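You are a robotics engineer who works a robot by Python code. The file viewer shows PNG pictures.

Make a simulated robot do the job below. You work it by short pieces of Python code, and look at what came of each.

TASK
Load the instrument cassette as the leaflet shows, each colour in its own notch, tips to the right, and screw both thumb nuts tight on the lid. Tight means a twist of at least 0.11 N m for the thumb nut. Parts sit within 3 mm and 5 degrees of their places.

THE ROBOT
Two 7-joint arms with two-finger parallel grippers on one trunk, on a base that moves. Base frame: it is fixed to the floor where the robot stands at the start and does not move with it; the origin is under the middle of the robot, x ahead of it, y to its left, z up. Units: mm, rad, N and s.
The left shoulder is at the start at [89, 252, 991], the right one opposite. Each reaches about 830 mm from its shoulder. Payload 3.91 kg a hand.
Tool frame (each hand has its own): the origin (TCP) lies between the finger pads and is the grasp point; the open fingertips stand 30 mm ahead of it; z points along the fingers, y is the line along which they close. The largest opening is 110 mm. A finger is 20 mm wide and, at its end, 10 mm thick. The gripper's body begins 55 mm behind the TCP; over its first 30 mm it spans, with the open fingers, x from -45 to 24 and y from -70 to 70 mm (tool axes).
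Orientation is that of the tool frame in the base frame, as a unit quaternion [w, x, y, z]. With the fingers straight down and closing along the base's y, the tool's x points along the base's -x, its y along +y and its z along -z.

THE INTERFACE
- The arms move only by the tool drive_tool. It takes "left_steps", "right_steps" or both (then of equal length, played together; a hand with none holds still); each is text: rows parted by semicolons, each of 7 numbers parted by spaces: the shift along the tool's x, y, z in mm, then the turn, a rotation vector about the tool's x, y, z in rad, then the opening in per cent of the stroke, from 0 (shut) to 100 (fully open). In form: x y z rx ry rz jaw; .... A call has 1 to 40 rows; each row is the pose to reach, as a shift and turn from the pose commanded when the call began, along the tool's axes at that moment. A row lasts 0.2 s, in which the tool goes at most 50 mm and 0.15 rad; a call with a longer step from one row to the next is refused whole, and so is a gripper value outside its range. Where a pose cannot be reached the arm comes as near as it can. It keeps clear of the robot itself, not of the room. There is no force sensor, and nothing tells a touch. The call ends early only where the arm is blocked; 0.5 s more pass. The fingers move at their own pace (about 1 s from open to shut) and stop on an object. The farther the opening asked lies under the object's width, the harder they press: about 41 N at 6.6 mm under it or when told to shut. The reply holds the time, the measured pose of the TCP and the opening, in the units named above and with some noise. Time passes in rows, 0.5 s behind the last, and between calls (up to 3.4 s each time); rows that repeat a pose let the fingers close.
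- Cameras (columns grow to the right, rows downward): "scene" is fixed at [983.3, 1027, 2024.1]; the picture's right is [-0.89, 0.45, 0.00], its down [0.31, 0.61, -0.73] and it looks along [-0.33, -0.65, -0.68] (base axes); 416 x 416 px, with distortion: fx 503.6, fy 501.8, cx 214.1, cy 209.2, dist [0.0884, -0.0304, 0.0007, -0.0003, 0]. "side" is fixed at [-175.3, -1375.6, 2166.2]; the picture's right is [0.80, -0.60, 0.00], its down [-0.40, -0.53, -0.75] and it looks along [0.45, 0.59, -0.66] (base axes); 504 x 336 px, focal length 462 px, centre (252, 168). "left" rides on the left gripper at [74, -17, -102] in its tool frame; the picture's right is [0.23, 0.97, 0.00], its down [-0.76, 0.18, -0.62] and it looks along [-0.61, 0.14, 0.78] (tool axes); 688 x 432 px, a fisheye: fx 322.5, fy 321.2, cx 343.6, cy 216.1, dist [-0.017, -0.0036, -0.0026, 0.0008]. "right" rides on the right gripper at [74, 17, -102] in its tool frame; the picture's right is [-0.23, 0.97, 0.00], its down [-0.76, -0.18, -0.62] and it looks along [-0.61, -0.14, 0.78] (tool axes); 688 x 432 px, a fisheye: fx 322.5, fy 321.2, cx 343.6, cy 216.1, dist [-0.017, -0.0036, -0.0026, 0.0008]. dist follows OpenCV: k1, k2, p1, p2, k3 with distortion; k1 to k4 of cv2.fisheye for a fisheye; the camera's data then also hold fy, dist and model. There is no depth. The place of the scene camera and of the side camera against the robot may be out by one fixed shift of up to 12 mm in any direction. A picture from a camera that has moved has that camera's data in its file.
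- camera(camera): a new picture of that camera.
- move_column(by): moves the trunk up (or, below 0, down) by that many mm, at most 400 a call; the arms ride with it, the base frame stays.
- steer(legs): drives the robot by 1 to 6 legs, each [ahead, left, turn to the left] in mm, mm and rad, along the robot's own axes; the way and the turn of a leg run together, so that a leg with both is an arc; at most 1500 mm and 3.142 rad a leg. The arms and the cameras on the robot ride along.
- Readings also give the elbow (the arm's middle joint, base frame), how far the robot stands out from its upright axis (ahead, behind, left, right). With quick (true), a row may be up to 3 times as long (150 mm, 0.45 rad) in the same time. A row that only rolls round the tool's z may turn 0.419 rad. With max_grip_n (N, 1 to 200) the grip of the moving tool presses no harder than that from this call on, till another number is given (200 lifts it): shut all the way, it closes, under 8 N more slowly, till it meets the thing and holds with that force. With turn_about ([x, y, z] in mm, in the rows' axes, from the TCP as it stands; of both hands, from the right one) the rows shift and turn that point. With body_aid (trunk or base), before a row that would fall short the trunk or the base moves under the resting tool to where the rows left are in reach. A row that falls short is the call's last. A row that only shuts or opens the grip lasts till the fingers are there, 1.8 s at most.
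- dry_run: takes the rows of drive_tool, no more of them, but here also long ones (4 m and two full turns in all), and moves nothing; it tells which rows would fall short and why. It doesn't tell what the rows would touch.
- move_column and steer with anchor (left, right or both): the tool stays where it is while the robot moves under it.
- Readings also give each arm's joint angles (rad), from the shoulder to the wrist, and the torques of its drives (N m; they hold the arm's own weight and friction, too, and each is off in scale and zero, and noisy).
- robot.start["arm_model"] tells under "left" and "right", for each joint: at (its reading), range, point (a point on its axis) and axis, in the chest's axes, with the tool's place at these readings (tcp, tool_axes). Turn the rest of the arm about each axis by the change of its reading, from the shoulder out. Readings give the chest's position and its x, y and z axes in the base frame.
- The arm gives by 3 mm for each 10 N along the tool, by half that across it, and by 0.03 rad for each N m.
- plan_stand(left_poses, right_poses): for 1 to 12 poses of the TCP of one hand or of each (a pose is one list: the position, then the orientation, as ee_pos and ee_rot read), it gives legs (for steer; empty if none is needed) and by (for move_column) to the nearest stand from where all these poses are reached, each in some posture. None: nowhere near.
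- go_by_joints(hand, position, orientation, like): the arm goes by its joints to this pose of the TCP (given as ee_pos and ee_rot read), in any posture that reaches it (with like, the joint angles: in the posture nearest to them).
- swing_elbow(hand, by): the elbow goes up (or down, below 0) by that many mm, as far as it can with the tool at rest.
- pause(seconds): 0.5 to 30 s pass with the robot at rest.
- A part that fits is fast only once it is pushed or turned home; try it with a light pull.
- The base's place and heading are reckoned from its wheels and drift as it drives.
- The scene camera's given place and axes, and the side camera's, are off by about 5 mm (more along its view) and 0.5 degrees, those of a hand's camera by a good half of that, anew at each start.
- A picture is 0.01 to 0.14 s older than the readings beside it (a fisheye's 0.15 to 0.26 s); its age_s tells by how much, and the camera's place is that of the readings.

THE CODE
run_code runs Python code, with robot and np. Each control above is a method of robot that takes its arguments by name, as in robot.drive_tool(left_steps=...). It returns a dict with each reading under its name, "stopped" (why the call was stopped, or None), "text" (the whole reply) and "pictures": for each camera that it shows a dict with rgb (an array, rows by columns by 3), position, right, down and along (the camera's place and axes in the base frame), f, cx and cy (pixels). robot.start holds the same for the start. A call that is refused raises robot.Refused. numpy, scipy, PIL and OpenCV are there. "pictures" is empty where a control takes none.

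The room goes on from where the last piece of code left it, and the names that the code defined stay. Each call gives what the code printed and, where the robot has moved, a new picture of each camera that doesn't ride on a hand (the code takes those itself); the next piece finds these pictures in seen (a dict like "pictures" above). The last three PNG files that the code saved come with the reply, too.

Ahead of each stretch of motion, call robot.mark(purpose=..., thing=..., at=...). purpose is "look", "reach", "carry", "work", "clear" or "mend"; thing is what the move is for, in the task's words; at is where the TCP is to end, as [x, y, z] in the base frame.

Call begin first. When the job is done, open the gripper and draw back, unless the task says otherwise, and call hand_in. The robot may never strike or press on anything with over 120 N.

Request:
begin()

```text
The code runs in /workdir/runs/start0.
time: 0.0
left_ee_pos: [430.3, -34.5, 1160.4]
left_ee_rot: [0.0, 0.0, 1.0, 0.0]
left_opening: 110.1
left_joint angles: [2.876, 0.002, -1.34, 1.136, -0.998, 2.011, -1.796]
left_joint torques: [16.0, 4.65, 5.68, -3.32, 0.09, -0.02, 0.01]
left_elbow: [344.5, 222.8, 1203.8]
right_ee_pos: [262.6, -392.8, 1187.7]
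right_ee_rot: [0.001, 0.0, 1.0, 0.0]
right_opening: 110.0
right_joint angles: [1.086, 2.367, 0.267, 1.801, 2.567, -2.011, 0.389]
right_joint torques: [1.93, 8.14, 4.23, -4.67, 0.02, -0.02, -0.06]
right_elbow: [9.0, -479.7, 1222.5]
trunk travel left (down, up): [-250.0, 264.0]
robot x, y, heading: [-3.6, -2.2, -0.003]
stands out: [476.0, 321.0, 311.0, 558.0]
chest position: [73.9, -1.0, 1003.1]
chest axes: [[0.8068, 0.0, -0.5908], [0.0, 1.0, 0.0], [0.5908, 0.0, 0.8068]]
at 0 s; pictures: scene, side
```

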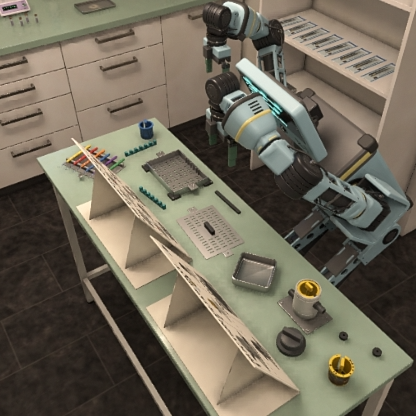

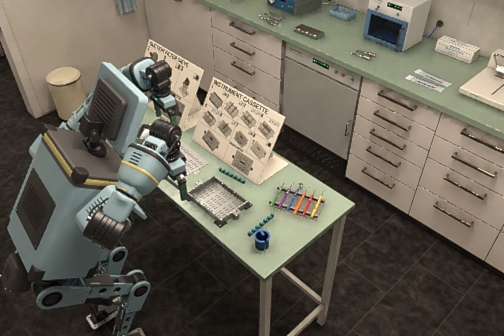

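```python
import numpy as np, cv2, json
from PIL import Image
print(robot.start.keys())
print(robot.start['arm_model'])
def save(p,name,scale=1):
    im=Image.fromarray(p['rgb'])
    if scale!=1: im=im.resize((int(im.width*scale),int(im.height*scale)),Image.LANCZOS)
    im.save(name)
P={}
for c in ['left','right']:
    r=robot.camera(camera=c)
    P[c]=r['pictures'][c]
    print({k:v for k,v in P[c].items() if k!='rgb'})
    save(P[c],c+'0.png',2)
print(r['text'])
for c in ['scene','side']:
    P[c]=robot.start['pictures'][c]
    print({k:v for k,v in P[c].items() if k!='rgb'})
save(P['side'],'side0.png',3)
```

```text
dict_keys(['stopped', 'text', 'time', 'left_ee_pos', 'left_ee_rot', 'left_opening', 'left_joint angles', 'left_joint torques', 'left_elbow', 'right_ee_pos', 'right_ee_rot', 'right_opening', 'right_joint angles', 'right_joint torques', 'right_elbow', 'trunk travel left (down, up)', 'robot x, y, heading', 'stands out', 'chest position', 'chest axes', 'pictures', 'arm_model'])
{'left': {'at': [2.8763, 0.00175, -1.34094, 1.13551, -0.99885, 2.00992, -1.79612], 'range': [[-1.15192, 2.96706], [-0.40143, 2.56563], [-2.56563, 2.56563], [0.03491, 2.51327], [-2.86234, 2.86234], [-2.00713, 2.00713], [-3.00197, 3.00197]], 'point': [[20.0, 182.0, 0.0], [20.0, 252.0, 0.0], [46.2, 252.2, 96.3], [100.7, 223.4, 323.0], [101.9, 149.0, 394.0], [83.4, -35.2, 490.6], [115.9, -35.2, 446.2]], 'axis': [[0.0, -1.0, 0.0], [-0.965, 0.0, 0.2621], [-0.2621, -0.0018, -0.965], [0.9398, -0.2279, -0.2548], [0.0884, 0.8821, -0.4626], [0.7863, 0.2233, 0.5761], [-0.591, 0.0003, 0.8066]], 'slides': [False, False, False, False, False, False, False], 'tcp': [195.7, -35.3, 337.3], 'tool_axes': [[-0.8066, 0.0002, -0.591], [0.0003, 1.0, -0.0001], [0.591, -0.0003, -0.8066]]}, 'right': {'at': [1.08577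, 2.36579, 0.26686, 1.80083, 2.56703, -2.0101, 0.38973], 'range': [[-1.15192, 2.96706], [-0.40143, 2.56563], [-2.56563, 2.56563], [0.03491, 2.51327], [-2.86234, 2.86234], [-2.00713, 2.00713], [-3.00197, 3.00197]], 'point': [[20.0, -182.0, 0.0], [20.0, -252.0, 0.0], [-43.1, -321.9, 33.2], [-181.6, -479.4, 139.0], [-156.5, -464.9, 237.6], [-68.1, -393.2, 412.8], [-35.6, -393.2, 368.4]], 'axis': [[0.0, -1.0, 0.0], [-0.4663, 0.0, -0.8846], [-0.6315, -0.7003, 0.3329], [-0.7205, 0.6886, 0.0817], [0.4229, 0.343, 0.8387], [0.3062, -0.9253, 0.2239], [0.592, 0.0009, -0.8059]], 'slides': [False, False, False, False, False, False, False], 'tcp': [44.4, -393.0, 259.7], 'tool_axes': [[-0.8059, 0.0007, -0.592], [0.0001, 1.0, 0.0011], [0.592, 0.0009, -0.8059]]}}
{'position': array([ 358.4,  -51.7, 1261.4]), 'right': array([-2.272e-01,  9.739e-01, -5.000e-04]), 'down': array([0.7614, 0.1779, 0.6234]), 'along': array([ 0.6072,  0.1413, -0.7819]), 'f': 322.5, 'cx': 343.6, 'cy': 216.1, 'fy': 321.2, 'dist': array([-0.017 , -0.0036, -0.0026,  0.0008]), 'model': 'fisheye', 'age_s': 0.191}
{'position': array([ 189.2, -375.3, 1287.8]), 'right': array([2.286e-01, 9.735e-01, 9.000e-04]), 'down': array([ 0.7608, -0.1792,  0.6238]), 'along': array([ 0.6074, -0.1418, -0.7816]), 'f': 322.5, 'cx': 343.6, 'cy': 216.1, 'fy': 321.2, 'dist': array([-0.017 , -0.0036, -0.0026,  0.0008]), 'model': 'fisheye', 'age_s': 0.22}
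taken
{'position': array([ 983.3, 1027. , 2024.1]), 'right': array([-0.8927,  0.4507,  0.    ]), 'down': array([ 0.3082,  0.6104, -0.7296]), 'along': array([-0.3288, -0.6514, -0.6838]), 'f': 503.6, 'cx': 214.1, 'cy': 209.2, 'fy': 501.8, 'dist': array([ 0.0884, -0.0304,  0.0007, -0.0003,  0.    ]), 'model': 'radial', 'age_s': 0.071}
{'position': array([ -175.3, -1375.6,  2166.2]), 'right': array([ 0.7963, -0.6049,  0.    ]), 'down': array([-0.4021, -0.5293, -0.7471]), 'along': array([ 0.4519,  0.5949, -0.6647]), 'f': 461.6, 'cx': 252.0, 'cy': 168.0, 'age_s': 0.077}
at 0 s; pictures: left0.png, right0.png, side0.png
```

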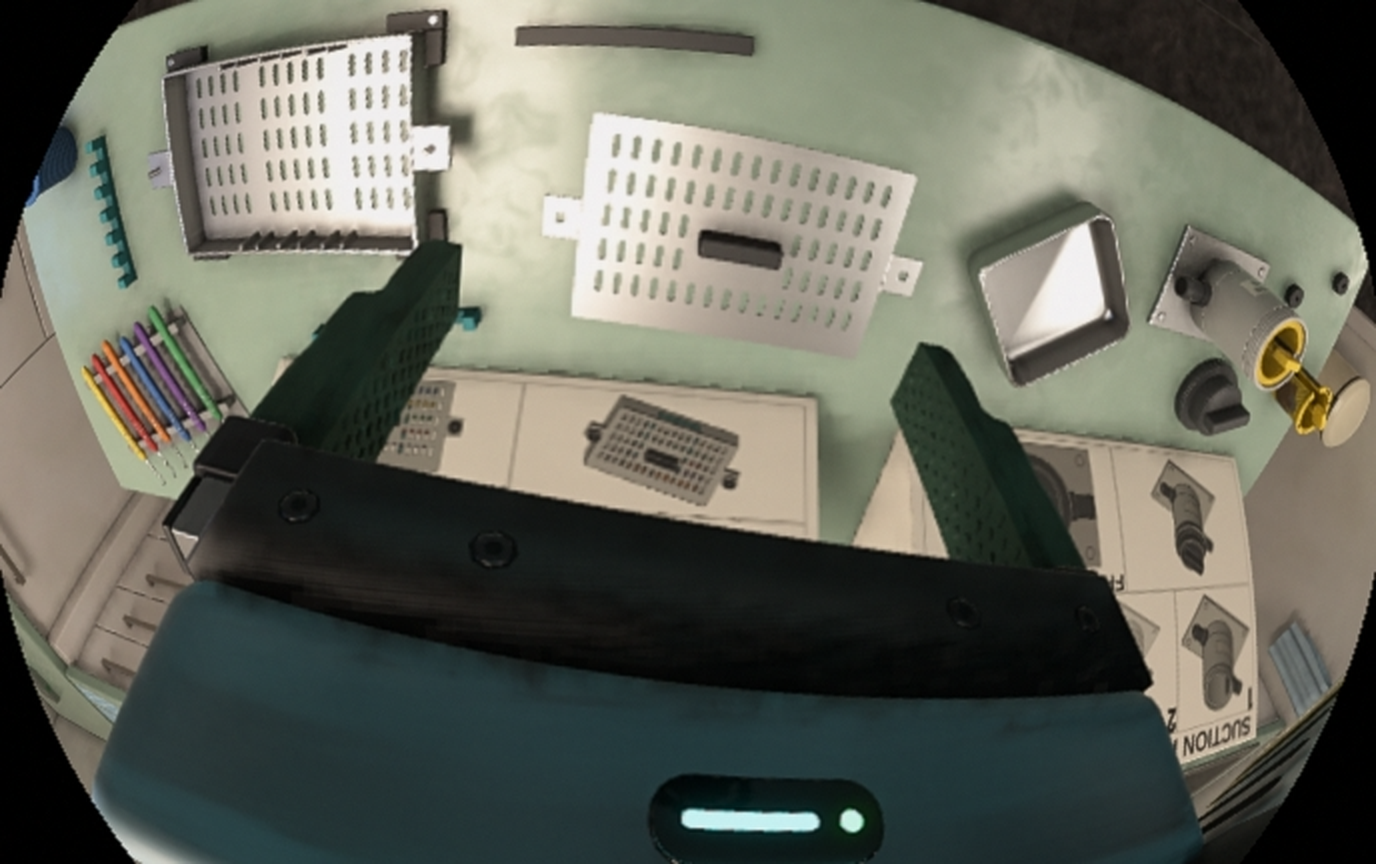

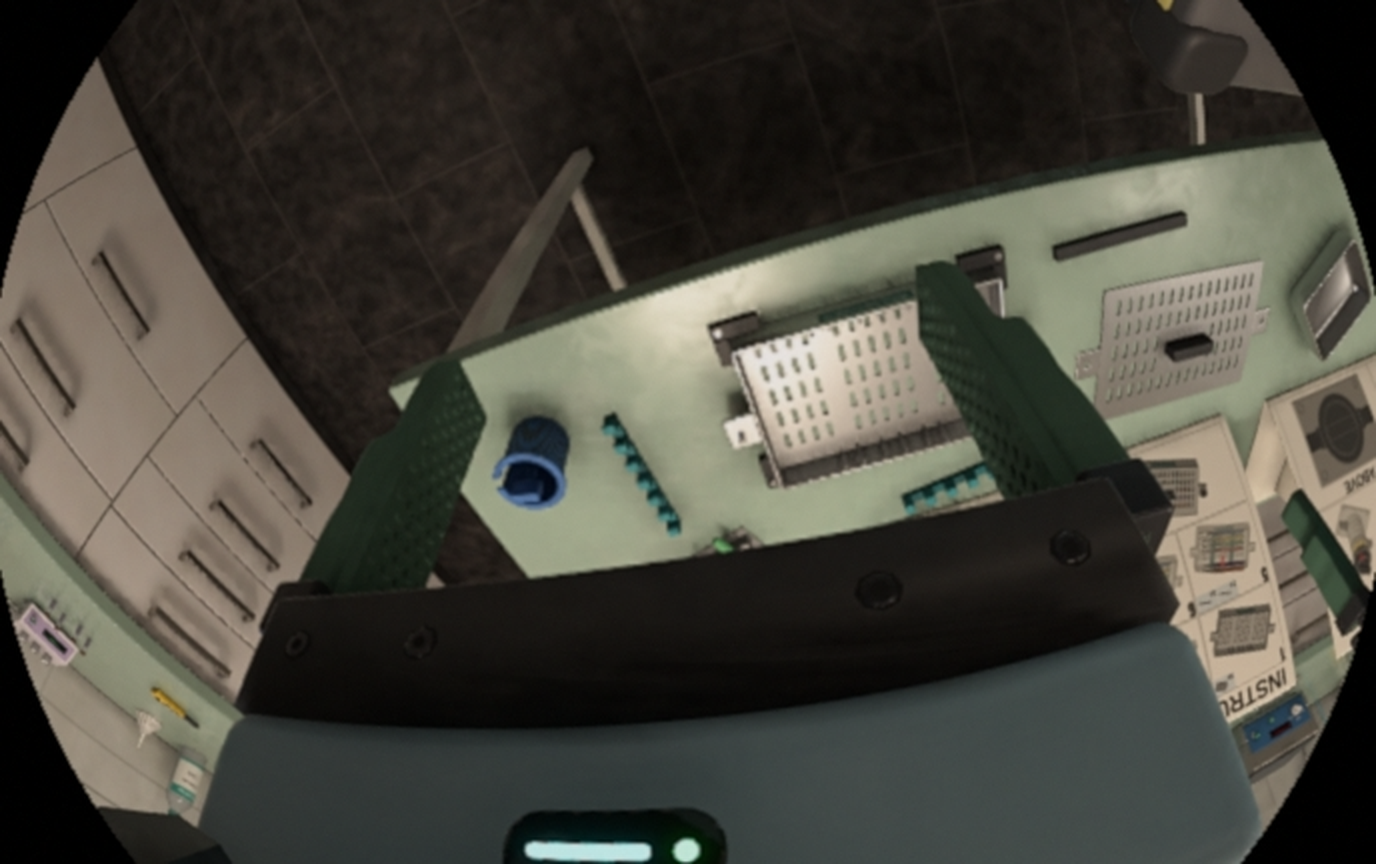

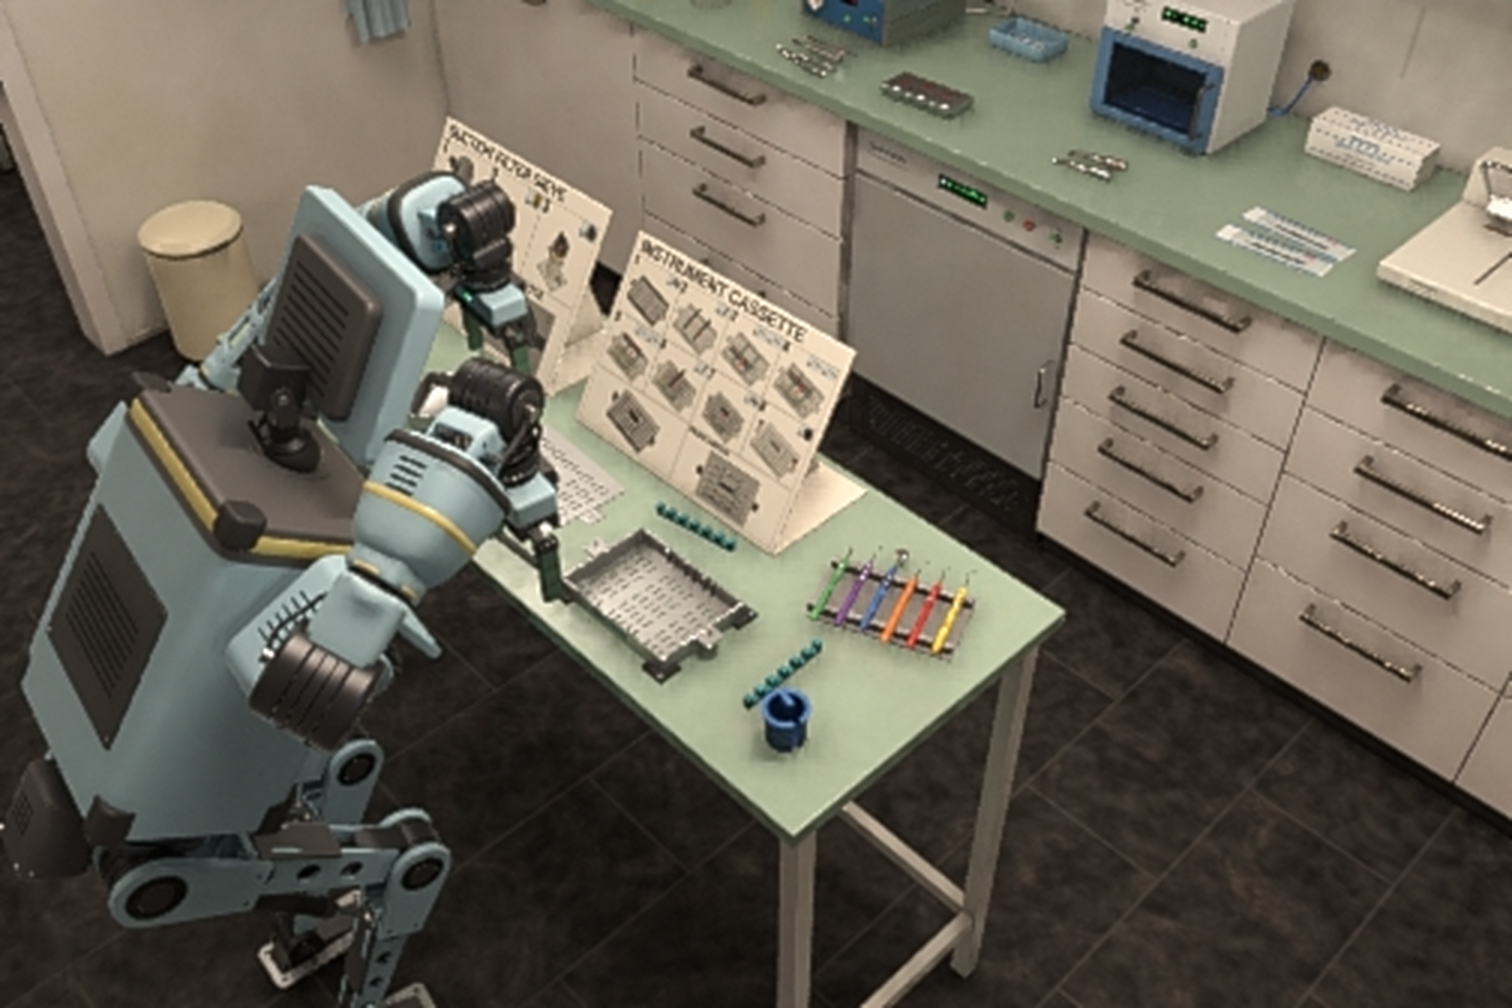

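```python
save(P['scene'],'scene0.png',3)
def crop(p,box,name,s=6):
    im=Image.fromarray(p['rgb'] if isinstance(p,dict) else p).crop(box)
    im=im.resize((int(im.width*s),int(im.height*s)),Image.LANCZOS); im.save(name)
# average several side pics
def avg(c,n=6):
    ps=[robot.camera(camera=c)['pictures'][c] for i in range(n)]
    p=dict(ps[-1]); p['rgb']=np.clip(np.mean([q['rgb'].astype(float) for q in ps],0)+.5,0,255).astype(np.uint8)
    for k in ['position','right','down','along']:
        p[k]=np.mean([q[k] for q in ps],0)
    return p
S=avg('side'); SC=avg('scene')
crop(S,(180,65,300,195),'leaf.png',9)
crop(S,(170,150,370,290),'tab.png',7)
save(SC,'scene0.png',3)
print(robot.camera(camera='side').keys())
```

```text
dict_keys(['stopped', 'text', 'taken', 'pictures'])
at 0 s; pictures: leaf.png, tab.png, scene0.png
```

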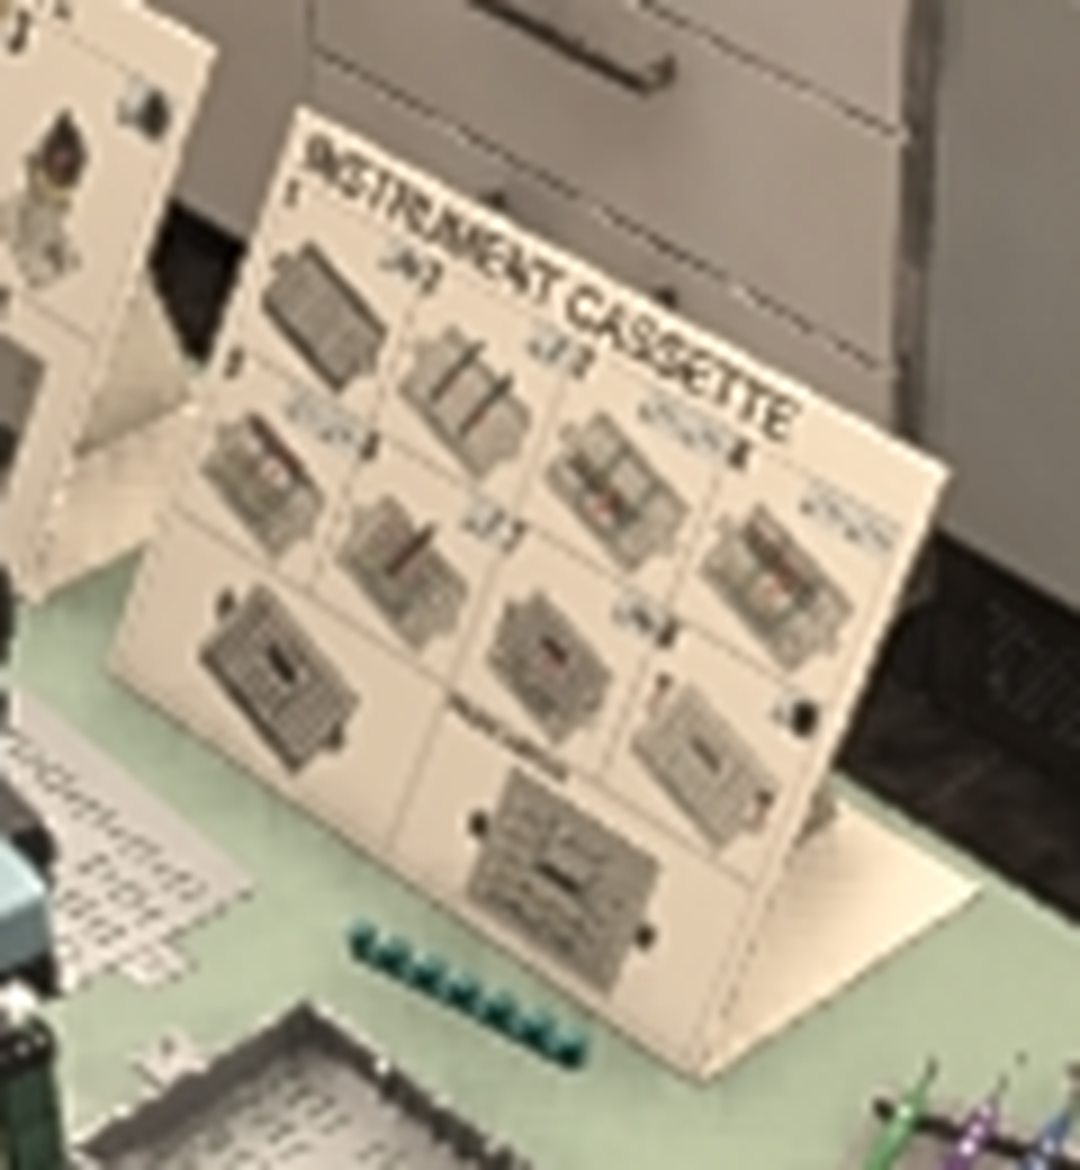

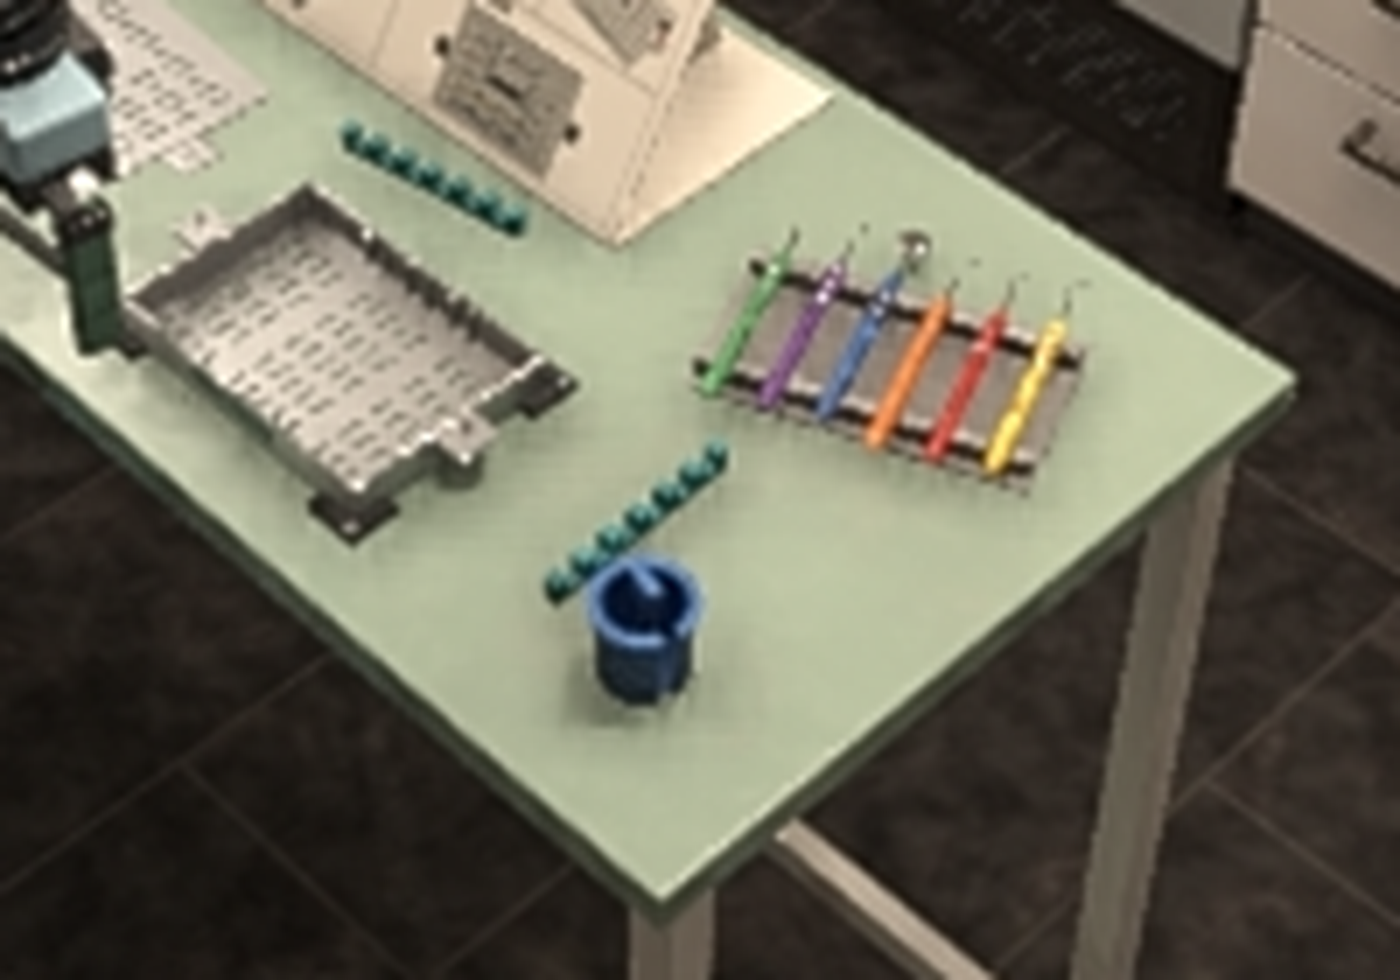

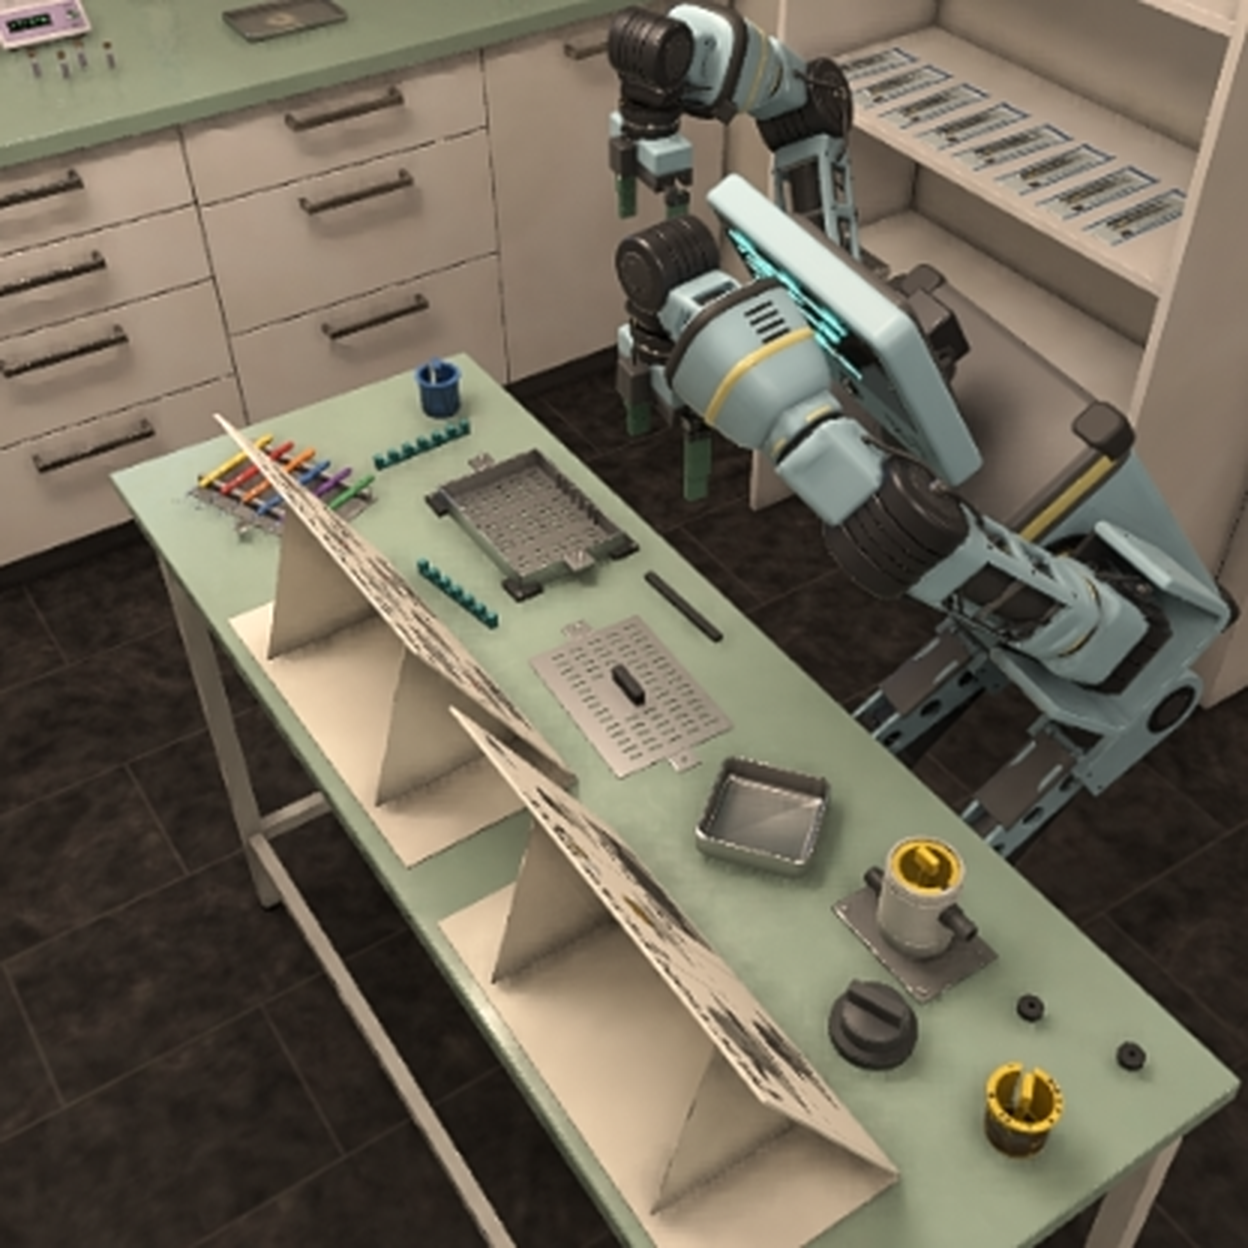

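```python
from scipy.spatial.transform import Rotation as Rot
from scipy.optimize import least_squares
def camR(p): 
    M=np.array([p['right'],p['down'],p['along']],float).T
    u,s,vt=np.linalg.svd(M); return u@vt
def Kmat(p): return np.array([[p['f'],0,p['cx']],[0,p.get('fy',p['f']),p['cy']],[0,0,1.]])
def ray(p,uv):
    uv=np.array(uv,float).reshape(-1,1,2); K=Kmat(p); m=p.get('model')
    if m=='fisheye':
        xd=(uv[:,0,0]-p['cx'])/p['f']; yd=(uv[:,0,1]-p['cy'])/p['fy']; td=np.hypot(xd,yd)+1e-12
        k=p['dist']; t=td.copy()
        for i in range(20): t=td/(1+k[0]*t**2+k[1]*t**4+k[2]*t**6+k[3]*t**8)
        d=np.c_[np.sin(t)*xd/td,np.sin(t)*yd/td,np.cos(t)]
    else:
        n=cv2.undistortPoints(uv,K,np.array(p['dist'],float) if m=='radial' else None).reshape(-1,2)
        d=np.c_[n,np.ones(len(n))]; d/=np.linalg.norm(d,axis=1)[:,None]
    return d@camR(p).T
def proj(p,X):
    X=np.array(X,float).reshape(-1,3); c=(X-p['position'])@camR(p); m=p.get('model')
    if m=='fisheye':
        r=np.hypot(c[:,0],c[:,1])+1e-12; t=np.arctan2(r,c[:,2]); k=p['dist']
        td=t*(1+k[0]*t**2+k[1]*t**4+k[2]*t**6+k[3]*t**8)
        return np.c_[p['cx']+p['f']*td*c[:,0]/r,p['cy']+p['fy']*td*c[:,1]/r]
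    x=c[:,0]/c[:,2]; y=c[:,1]/c[:,2]
    if m=='radial':
        k=p['dist']; r2=x*x+y*y; g=1+k[0]*r2+k[1]*r2**2+k[4]*r2**3
        x,y=x*g+2*k[2]*x*y+k[3]*(r2+2*x*x), y*g+k[2]*(r2+2*y*y)+2*k[3]*x*y
    return np.c_[p['cx']+p['f']*x,p['cy']+p.get('fy',p['f'])*y]
def onz(p,uv,z):
    d=ray(p,uv); t=(z-p['position'][2])/d[:,2]; return np.squeeze(p['position']+d*t[:,None])
def tri(obs):
    A=np.zeros((3,3));b=np.zeros(3);L=[]
    for p,uv in obs:
        d=ray(p,uv)[0]; M=np.eye(3)-np.outer(d,d); A+=M;b+=M@p['position'];L.append((M,p['position']))
    X=np.linalg.solve(A,b); return X,[round(float(np.linalg.norm(M@(X-o))),1) for M,o in L]
np.set_printoptions(precision=1,suppress=True,linewidth=160)
L0=avg('left'); R0=avg('right')
u=lambda x,y,s,ox=0,oy=0:((x+.5)/s-.5+ox,(y+.5)/s-.5+oy)
print('lid corner near-left', tri([(L0,u(916,176,2)),(R0,u(1262,262,2)),(SC,u(734,728,3))]))
print('lid corner near-right', tri([(L0,u(595,113,2)),(R0,u(1106,291,2)),(SC,u(637,615,3))]))
print('lid corner far-right', tri([(L0,u(572,316,2)),(R0,u(1093,417,2)),(SC,u(530,660,3)),(S,u(265,98,7,170,150))]))
print('table corner', tri([(R0,u(389,387,2)),(SC,u(465,353,3)),(S,u(660,900,7,170,150))]))
print('table corner far', tri([(L0,u(122,485,2)),(SC,u(111,475,3)),(S,u(1295,378,7,170,150))]))
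print('leaflet top right', tri([(SC,u(217,415,3)),(S,u(948,470,9,180,65))]))
print('leaflet top left', tri([(SC,u(452,708,3)),(S,u(300,108,9,180,65))]))
print('leaflet bot left', tri([(L0,u(818,397,2)),(SC,u(577,781,3)),(S,u(105,665,9,180,65))]))
print('nut1', tri([(L0,u(1296,295,2)),(SC,u(1030,1006,3))]))
print('nut2', tri([(L0,u(1342,282,2)),(SC,u(1131,1055,3))]))
print('stud L', tri([(L0,u(430,149,2)),(SC,u(579,556,3)),(S,u(202,219,7,170,150))]))
print('stud R', tri([(L0,u(155,171,2)),(R0,u(742,433,2)),(SC,u(482,460,3)),(S,u(465,428,7,170,150))]))
```

```text
lid corner near-left (array([423.3, 110.7, 881. ]), [2.2, 6.6, 6.8])
lid corner near-right (array([434. , -88. , 882.5]), [1.3, 4.8, 5.4])
lid corner far-right (array([569.7, -80.6, 878.5]), [4.5, 4.1, 7.2, 4.2])
table corner (array([ 401.1, -679.9,  874.8]), [3.6, 4.2, 1.5])
table corner far (array([ 892.6, -623.5,  872. ]), [2.7, 4.8, 2.8])
leaflet top right (array([ 799.2, -295.3, 1136.6]), [3.8, 3.8])
leaflet top left (array([ 749.2,  160.6, 1112.2]), [21.5, 21.5])
leaflet bot left (array([598.1, 103.4, 880.2]), [1.8, 6.1, 4.4])
nut1 (array([360.3, 520.9, 890.6]), [3.8, 3.8])
nut2 (array([315.1, 595.3, 890.4]), [4.3, 4.3])
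stud L (array([ 461.6, -179.2,  907.8]), [1.6, 4.7, 3.4])
stud R (array([ 488.2, -402.7,  908.5]), [1.7, 4.5, 5.7, 1.1])
at 0 s; pictures: none, as the robot has not moved
```

```python
from PIL import ImageDraw
def planeview(p,O,ex,ey,w,h,s):
    # image x along ex, image y along ey, from O; s px/mm
    xs=(np.arange(int(w*s))+.5)/s; ys=(np.arange(int(h*s))+.5)/s
    X,Y=np.meshgrid(xs,ys); W=np.array(O)+X[...,None]*np.array(ex)+Y[...,None]*np.array(ey)
    uv=proj(p,W.reshape(-1,3)).reshape(X.shape+(2,)).astype(np.float32)
    return cv2.remap(p['rgb'],uv[...,0],uv[...,1],cv2.INTER_CUBIC)
def top(p,x0,x1,y0,y1,z,s,name=None,grid=50,pts=None):
    # up = +x, left = +y
    a=planeview(p,[x1,y1,z],[0,-1,0],[-1,0,0],y1-y0,x1-x0,s)
    im=Image.fromarray(a); d=ImageDraw.Draw(im)
    if grid:
        for x in np.arange(np.ceil(x0/grid)*grid,x1,grid):
            yy=(x1-x)*s; d.line([(0,yy),(12,yy)],fill=(255,0,0)); d.text((14,yy-5),str(int(x)),fill=(255,0,0))
            for y in np.arange(np.ceil(y0/grid)*grid,y1,grid):
                xx=(y1-y)*s; d.line([(xx-3,yy),(xx+3,yy)],fill=(255,0,0)); d.line([(xx,yy-3),(xx,yy+3)],fill=(255,0,0))
        for y in np.arange(np.ceil(y0/grid)*grid,y1,grid):
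            xx=(y1-y)*s; d.line([(xx,0),(xx,12)],fill=(255,0,0)); d.text((xx-10,14),str(int(y)),fill=(255,0,0))
    if pts is not None:
        for q in pts:
            xx=(y1-q[1])*s; yy=(x1-q[0])*s; d.ellipse([xx-2,yy-2,xx+2,yy+2],outline=(0,0,255))
    if name: im.save(name)
    return im
top(L0,300,900,-720,200,878,1.6,'tl.png')
top(R0,300,900,-720,200,878,1.6,'tr.png')
top(SC,200,900,-720,720,878,1.1,'ts.png')
```

```text
at 0 s; pictures: tl.png, tr.png, ts.png
```

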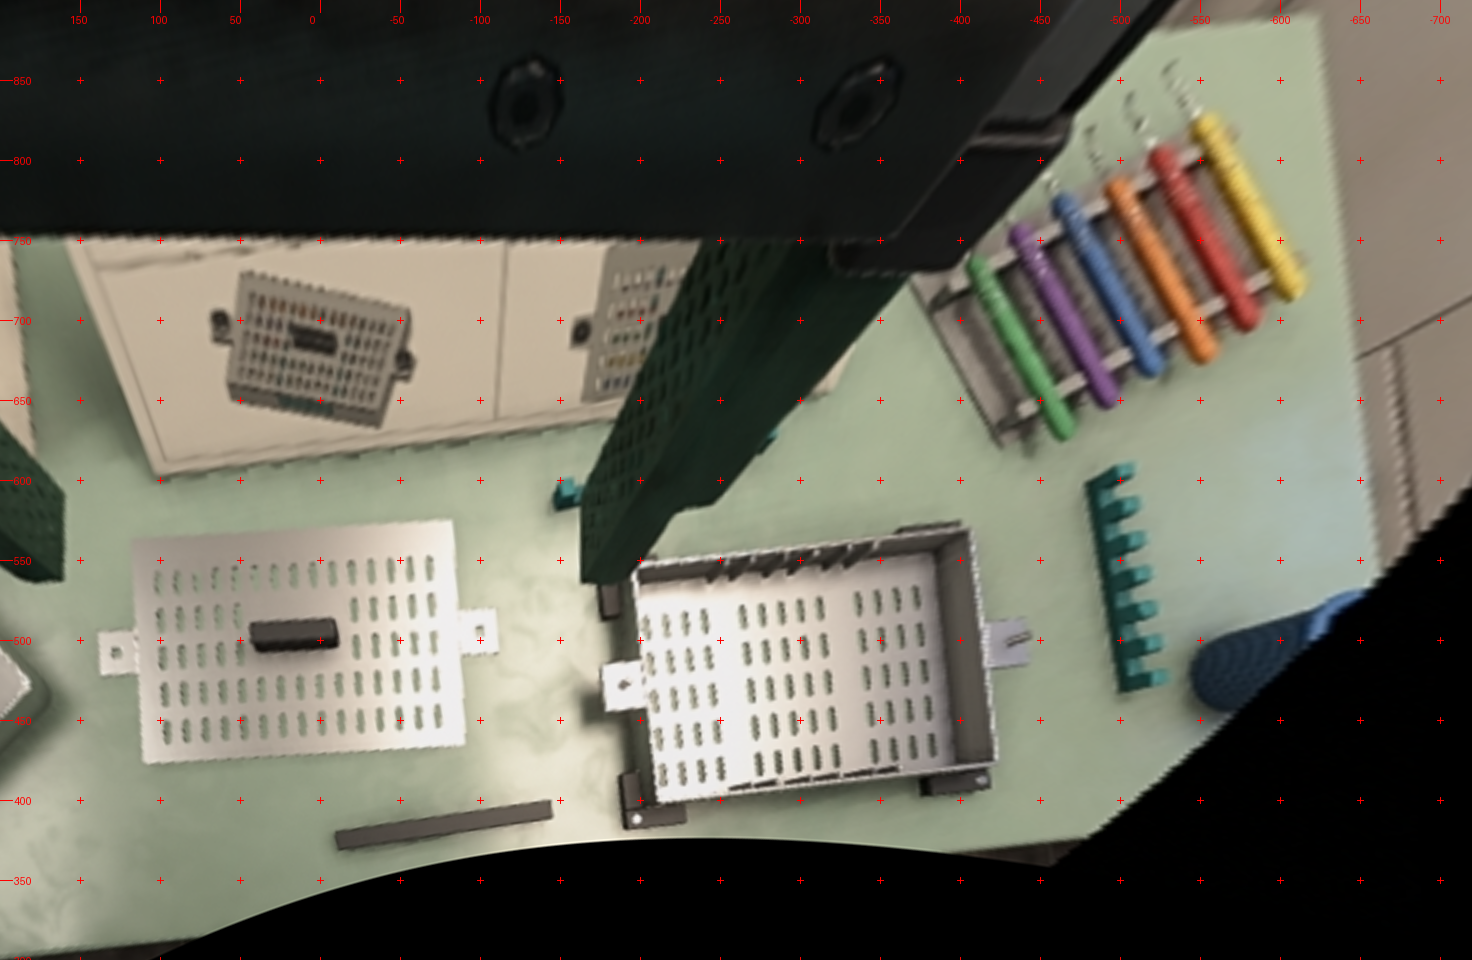

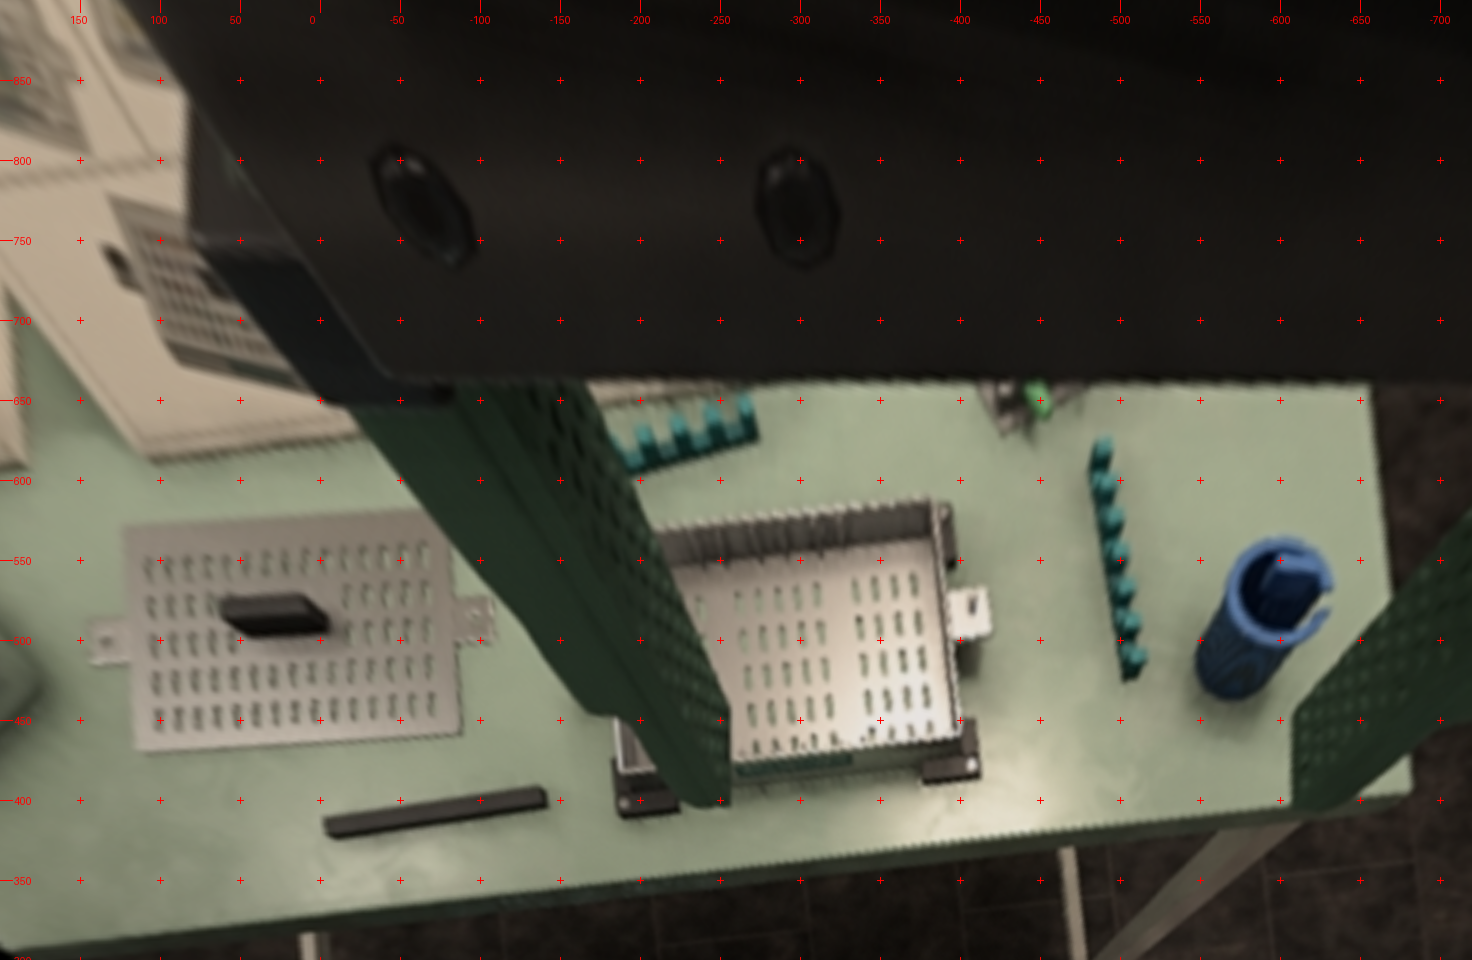

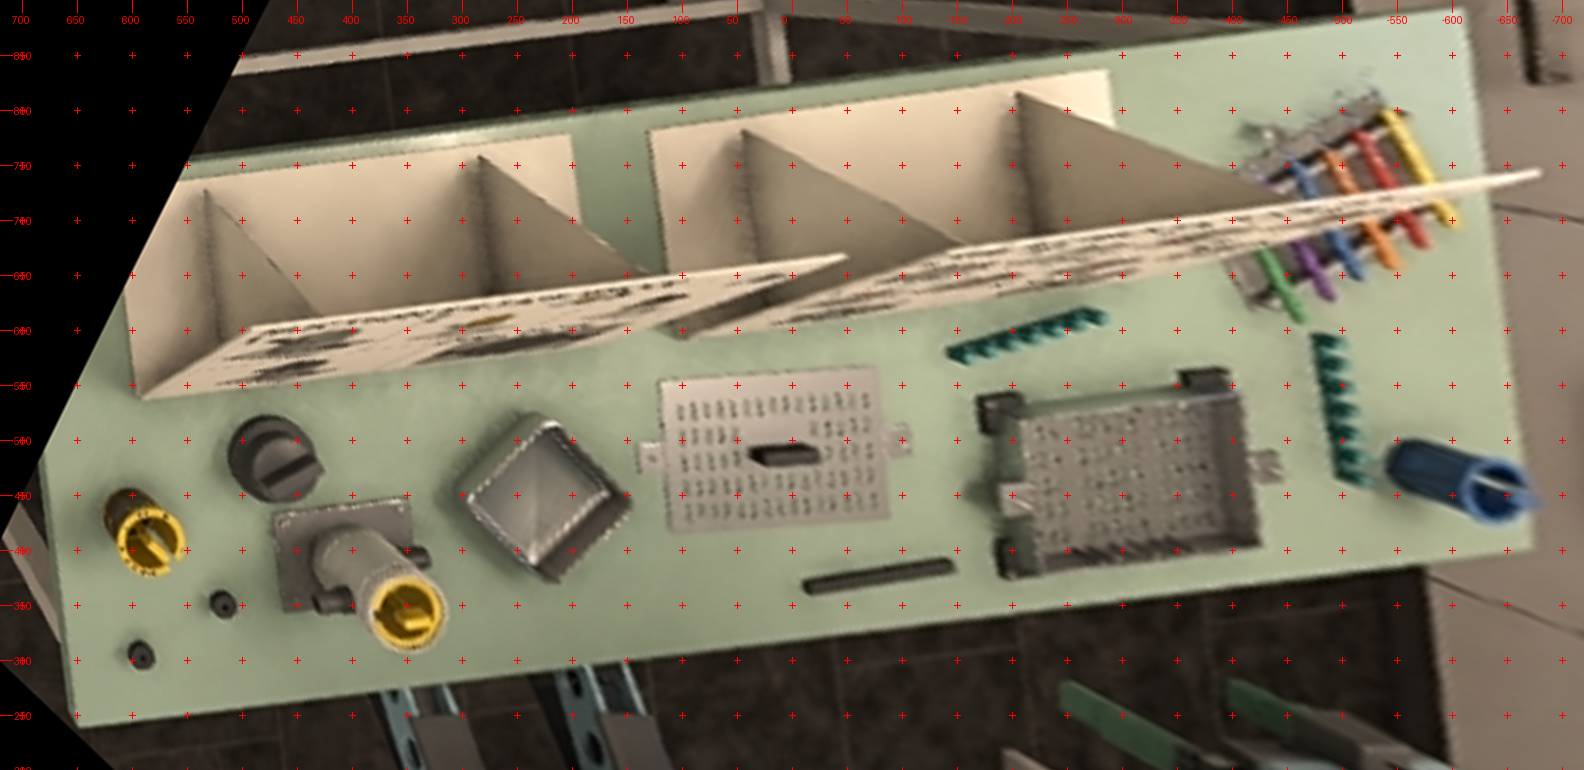

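```python
def q2R(q): return Rot.from_quat([q[1],q[2],q[3],q[0]]).as_matrix()
def R2q(R):
    q=Rot.from_matrix(R).as_quat(); return [float(q[3]),float(q[0]),float(q[1]),float(q[2])]
def Rz(a): return Rot.from_euler('z',a,degrees=True).as_matrix()
def Ry(a): return Rot.from_euler('y',a,degrees=True).as_matrix()
def Rx(a): return Rot.from_euler('x',a,degrees=True).as_matrix()
RD=np.diag([-1.,1,-1])
def down(yaw,pitch=0): # yaw: heading the camera looks to; pitch: fingers lean forward
    return Rz(yaw)@Ry(-pitch)@RD
def pose(p,R): return [float(v) for v in p]+R2q(R)
for i in range(3):
    p=robot.camera(camera='left')['pictures']['left']; print(p['position'],np.round(p['along']*1000,1))
rp=[pose([750,-550,925],down(28)),pose([670,-430,925],down(28)),pose([475,-290,925],down(-83)),pose([595,-210,915],down(-75)),pose([530,-495,915],down(7)),pose([475,-290,915],down(7)),pose([385,-75,915],down(-80)),pose([500,15,925],down(-85))]
lp=[pose([360,521,915],down(0)),pose([315,595,915],down(0)),pose([462,-179,945],down(0)),pose([488,-403,945],down(0))]
r=robot.plan_stand(left_poses=lp,right_poses=rp); print(r)
r=robot.plan_stand(right_poses=rp); print(r)
r=robot.plan_stand(left_poses=lp); print(r)
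```

```text
[ 358.4  -51.7 1261.4] [ 607.2  141.3 -781.9]
[ 358.4  -51.7 1261.4] [ 607.2  141.3 -781.9]
[ 358.4  -51.7 1261.4] [ 607.2  141.3 -781.9]
{'stopped': None, 'text': 'legs: None\nby: None', 'legs': None, 'by': None, 'pictures': {}}
{'stopped': None, 'text': 'legs: [[75.0, -75.0, 0.0], [0.0, 0.0, 0.262]]\nby: 0.0', 'legs': [[75.0, -75.0, 0.0], [0.0, 0.0, 0.262]], 'by': 0.0, 'pictures': {}}
{'stopped': None, 'text': 'legs: [[150.0, -150.0, 0.0], [0.0, 0.0, -0.262]]\nby: 100.0', 'legs': [[150.0, -150.0, 0.0], [0.0, 0.0, -0.262]], 'by': 100.0, 'pictures': {}}
at 0 s; pictures: scene, side
```

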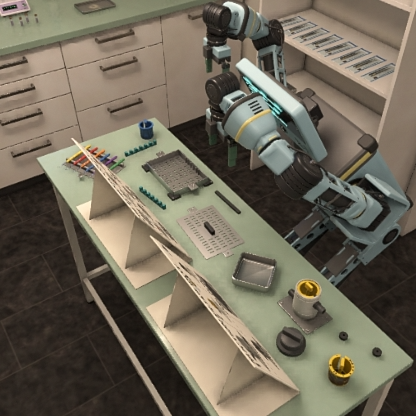

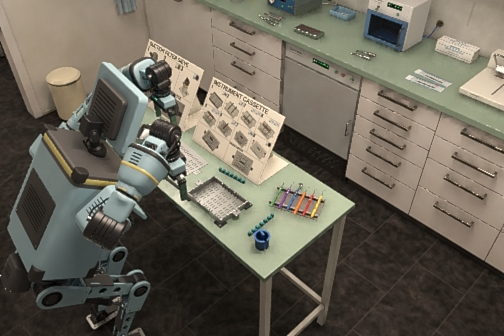

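```python
AM=robot.start['arm_model']
ST=dict(robot.start)
def chestT(st=None):
    st=st or ST
    return np.array(st['chest position'],float),np.array(st['chest axes'],float).T
def rodr(a,t):
    K=np.array([[0,-a[2],a[1]],[a[2],0,-a[0]],[-a[1],a[0],0]]); return np.eye(3)+np.sin(t)*K+(1-np.cos(t))*K@K
def fk(h,q,ch=None,full=False):
    m=AM[h]; R=np.eye(3); t=np.zeros(3); pts=[]; axs=[]
    for i in range(7):
        a=np.array(m['axis'][i]); a=a/np.linalg.norm(a); pt=np.array(m['point'][i])
        pts.append(R@pt+t); axs.append(R@a)
        Ri=rodr(a,q[i]-m['at'][i]); ti=pt-Ri@pt
        t=R@ti+t; R=R@Ri
    p=R@np.array(m['tcp'])+t; Rt=R@np.array(m['tool_axes']).T
    cp,cR=ch or chestT()
    if full: return cp+cR@p,cR@Rt,[cp+cR@x for x in pts],[cR@a for a in axs]
    return cp+cR@p,cR@Rt
def ik(h,p,R,q0,ch=None,it=60,mar=0.03):
    q=np.array(q0,float); rg=np.array(AM[h]['range'])
    for i in range(it):
        pp,RR,pts,axs=fk(h,q,ch,True)
        e=np.r_[(np.array(p)-pp)/300,Rot.from_matrix(R@RR.T).as_rotvec()]
        if np.linalg.norm(e)<3e-4: break
        J=np.array([np.r_[np.cross(a,pp-x)/300,a] for a,x in zip(axs,pts)]).T
        dq=J.T@np.linalg.solve(J@J.T+1e-3*np.eye(6),e)
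        lim=((q+dq)<rg[:,0]+mar)|((q+dq)>rg[:,1]-mar)
        if lim.any():
            J2=J.copy(); J2[:,lim]=0; d2=J2.T@np.linalg.solve(J2@J2.T+1e-3*np.eye(6),e); dq=np.where(lim,dq,d2)
        dq*=min(1,0.3/np.abs(dq).max()); q=np.clip(q+dq,rg[:,0]+mar,rg[:,1]-mar)
    return q,np.linalg.norm(e)*300
for h in ['left','right']:
    p,R,pts,axs=fk(h,ST[h+'_joint angles'],full=True); print(p,ST[h+'_ee_pos'],pts[1],pts[3],pts[5])
    print(np.linalg.norm(pts[3]-pts[1]),np.linalg.norm(pts[5]-pts[3]),np.linalg.norm(p-pts[5]))
def standch(dx,dy,th,dz=0):
    cp,cR=chestT(robot.start); return Rz(th)@(cp-np.array([-3.6,-2.2,0]))+np.array([dx,dy,dz]),Rz(th)@cR
for sd in [(80,-200,0),(120,-200,0),(130,-180,0),(150,-180,0),(130,-150,7),(130,-200,7)]:
    ch=standch(*sd); out=[]
    for h,ps in [('right',rp),('left',lp)]:
        sh=fk(h,ST[h+'_joint angles'],ch,True)[2][1]
        out.append([int(np.linalg.norm(np.array(q[:3])+[0,0,190]-sh)) for q in ps])
    print(sd,out)
q=np.array(ST['right_joint angles']); 
for a in [0.035,0.2,0.4,0.6,0.8]:
    q[3]=a; pts=fk('right',q,full=True)[2]; print(a,np.linalg.norm(pts[5]-pts[1]))
```

```text
[ 430.7  -36.1 1159.7] [430.3, -34.5, 1160.4] [ 90.  251.  991.3] [ 346.   222.5 1204.2] [ 430.9  -36.1 1349.7]
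334.1499963477197 308.6457272044677 190.02930935185626
[ 262.9 -393.9 1186.6] [262.6, -392.8, 1187.7] [  90.  -253.   991.3] [   9.3 -480.1 1222.8] [ 262.7 -393.8 1376.6]
334.17446089538265 308.66903367706726 189.9864439626621
(80, -200, 0) [[597, 511, 363, 498, 376, 360, 445, 582], [516, 571, 397, 572]]
(120, -200, 0) [[559, 473, 330, 465, 339, 327, 428, 560], [503, 562, 369, 551]]
(130, -180, 0) [[553, 463, 313, 446, 333, 309, 406, 538], [481, 541, 375, 563]]
(150, -180, 0) [[534, 443, 297, 430, 314, 293, 399, 528], [476, 538, 363, 554]]
(130, -150, 7) [[536, 436, 271, 401, 317, 267, 357, 487], [455, 510, 422, 611]]
(130, -200, 7) [[523, 434, 293, 425, 304, 289, 402, 529], [501, 557, 389, 570]]
0.035 640.9897897676614
0.2 642.8318858889756
0.4 639.2124771464897
0.6 629.2165320829752
0.8 612.9444543927966
at 0 s; pictures: none, as the robot has not moved
```

```python
from scipy.spatial.transform import Slerp
CMD={}; JAW={'left':100.,'right':100.}; LOG=[]
def upd(r):
    global ST
    ST=dict(ST); ST.update({k:v for k,v in r.items() if k not in('pictures',)})
def meas(h): return np.array(ST[h+'_ee_pos'],float),q2R(ST[h+'_ee_rot'])
def sync(h): CMD[h]=meas(h)
def show(h):
    p,R=meas(h); cp,cR=CMD[h]
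    print(h,'t',ST['time'],'pos',p,'err',p-cp,'rot err deg',np.degrees(Rot.from_matrix(R@cR.T).as_rotvec()),'open',ST[h+'_opening'],'stopped',ST['stopped'])
    print('   q',ST[h+'_joint angles'],'tau',ST[h+'_joint torques'],'elbow',ST[h+'_elbow'],'chest',ST['chest position'])
def path(h,wps,start=None,jaw0=None):
    """wps: list of dict(p,R,jaw,v,w,n,hold). straight segments, list of (p,R,jaw)"""
    p0,R0=start or CMD[h]; j0=JAW[h] if jaw0 is None else jaw0; out=[]
    for w in wps:
        p1=np.array(w.get('p',p0),float); R1=w.get('R',R0); j1=w.get('jaw',j0)
        rv=Rot.from_matrix(R0.T@R1).as_rotvec()
        if 'rv' in w: rv=np.array(w['rv'],float); R1=R0@Rot.from_rotvec(rv).as_matrix()
        n=w.get('n') or max(1,int(np.ceil(max(np.linalg.norm(p1-p0)/w.get('v',40),np.linalg.norm(rv)/w.get('w',0.135)))))
        for i in range(1,n+1):
            s=i/n
            out.append((p0+(p1-p0)*s,R0@Rot.from_rotvec(rv*s).as_matrix(),j1 if w.get('jnow') else j0+(j1-j0)*s))
        for i in range(w.get('hold',0)): out.append((p1,R1,j1))
        p0,R0,j0=p1,R1,j1
    return out
def smooth(h,rows,k=1):
    # round the corners of the position path
    Pp=np.array([CMD[h][0]]+[r[0] for r in rows])
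    for _ in range(k): Pp[1:-1]=0.25*Pp[:-2]+0.5*Pp[1:-1]+0.25*Pp[2:]
    return [(Pp[i+1],r[1],r[2]) for i,r in enumerate(rows)]
def rowtext(h,rows):
    p0,R0=CMD[h]; s=[]; prev=np.zeros(3)
    for p,R,j in rows:
        d=R0.T@(p-p0); rv=Rot.from_matrix(R0.T@R).as_rotvec()
        a=np.linalg.norm(rv)
        if a>1e-6:
            c=[rv*(1+2*np.pi*k/a) for k in(-1,0,1)]; rv=min(c,key=lambda x:np.linalg.norm(x-prev))
        prev=rv
        s.append('%.2f %.2f %.2f %.5f %.5f %.5f %.1f'%(*d,*rv,j))
    return '; '.join(s)
def dry(h,rows):
    r=robot.dry_run(**{h+'_steps':rowtext(h,rows)}); print('DRY',r['text']); return r
def go(h,rows,quiet=False,**kw):
    r=robot.drive_tool(**{h+'_steps':rowtext(h,rows)},**kw); upd(r)
    CMD[h]=(rows[-1][0].copy(),rows[-1][1].copy()); JAW[h]=rows[-1][2]
    LOG.append((h,CMD[h],meas(h),ST[h+'_joint angles'],ST[h+'_joint torques']))
    if r['stopped']: print('STOPPED',r['text'])
    if not quiet: show(h)
    return r
def go2(lrows,rrows,**kw):
    n=max(len(lrows),len(rrows)); lrows=lrows+[lrows[-1]]*(n-len(lrows)); rrows=rrows+[rrows[-1]]*(n-len(rrows))
    r=robot.drive_tool(left_steps=rowtext('left',lrows),right_steps=rowtext('right',rrows),**kw); upd(r)
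    for h,rows in(('left',lrows),('right',rrows)):
        CMD[h]=(rows[-1][0].copy(),rows[-1][1].copy()); JAW[h]=rows[-1][2]; show(h)
        LOG.append((h,CMD[h],meas(h),ST[h+'_joint angles'],ST[h+'_joint torques']))
    if r['stopped']: print('STOPPED',r['text'])
    return r
robot.mark(purpose='reach',thing='instrument cassette',at=[540,-204,1160])
r=robot.steer(legs=[[113,-168,0.0]]); upd(r); print(r['text'])
sync('left'); sync('right')
Rl=down(7,37); camp=np.array([518,-119,1163.]); pl=camp-Rl@np.array([74,-17,-102.])
rows=path('left',[dict(p=pl,R=Rl,jaw=5)])
print(pl,len(rows)); dry('left',rows)
```

```text
time: 2.2
left_ee_pos: [542.1, -196.2, 1161.3]
left_ee_rot: [0.0, -0.002, 1.0, 0.0]
left_opening: 110.1
left_joint angles: [2.876, 0.002, -1.34, 1.134, -0.998, 2.011, -1.796]
left_joint torques: [15.5, 5.41, 6.28, -2.97, 0.01, -0.11, 0.0]
left_elbow: [456.0, 59.8, 1204.1]
right_ee_pos: [376.0, -556.5, 1187.6]
right_ee_rot: [0.001, -0.002, 1.0, 0.0]
right_opening: 110.0
right_joint angles: [1.086, 2.367, 0.267, 1.801, 2.567, -2.011, 0.389]
right_joint torques: [2.15, 8.18, 4.38, -4.76, -0.05, 0.0, -0.09]
right_elbow: [122.7, -642.7, 1223.3]
trunk travel left (down, up): [-250.0, 264.0]
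robot x, y, heading: [113.1, -162.5, 0.002]
stands out: [475.0, 321.0, 312.0, 557.0]
chest position: [185.6, -164.5, 1002.6]
chest axes: [[0.8071, 0.0036, -0.5904], [-0.0049, 1.0, -0.0005], [0.5904, 0.0032, 0.8071]]
[ 635.5  -87.4 1126.1] 5
DRY every row is in reach
at 2 s; pictures: scene, side
```

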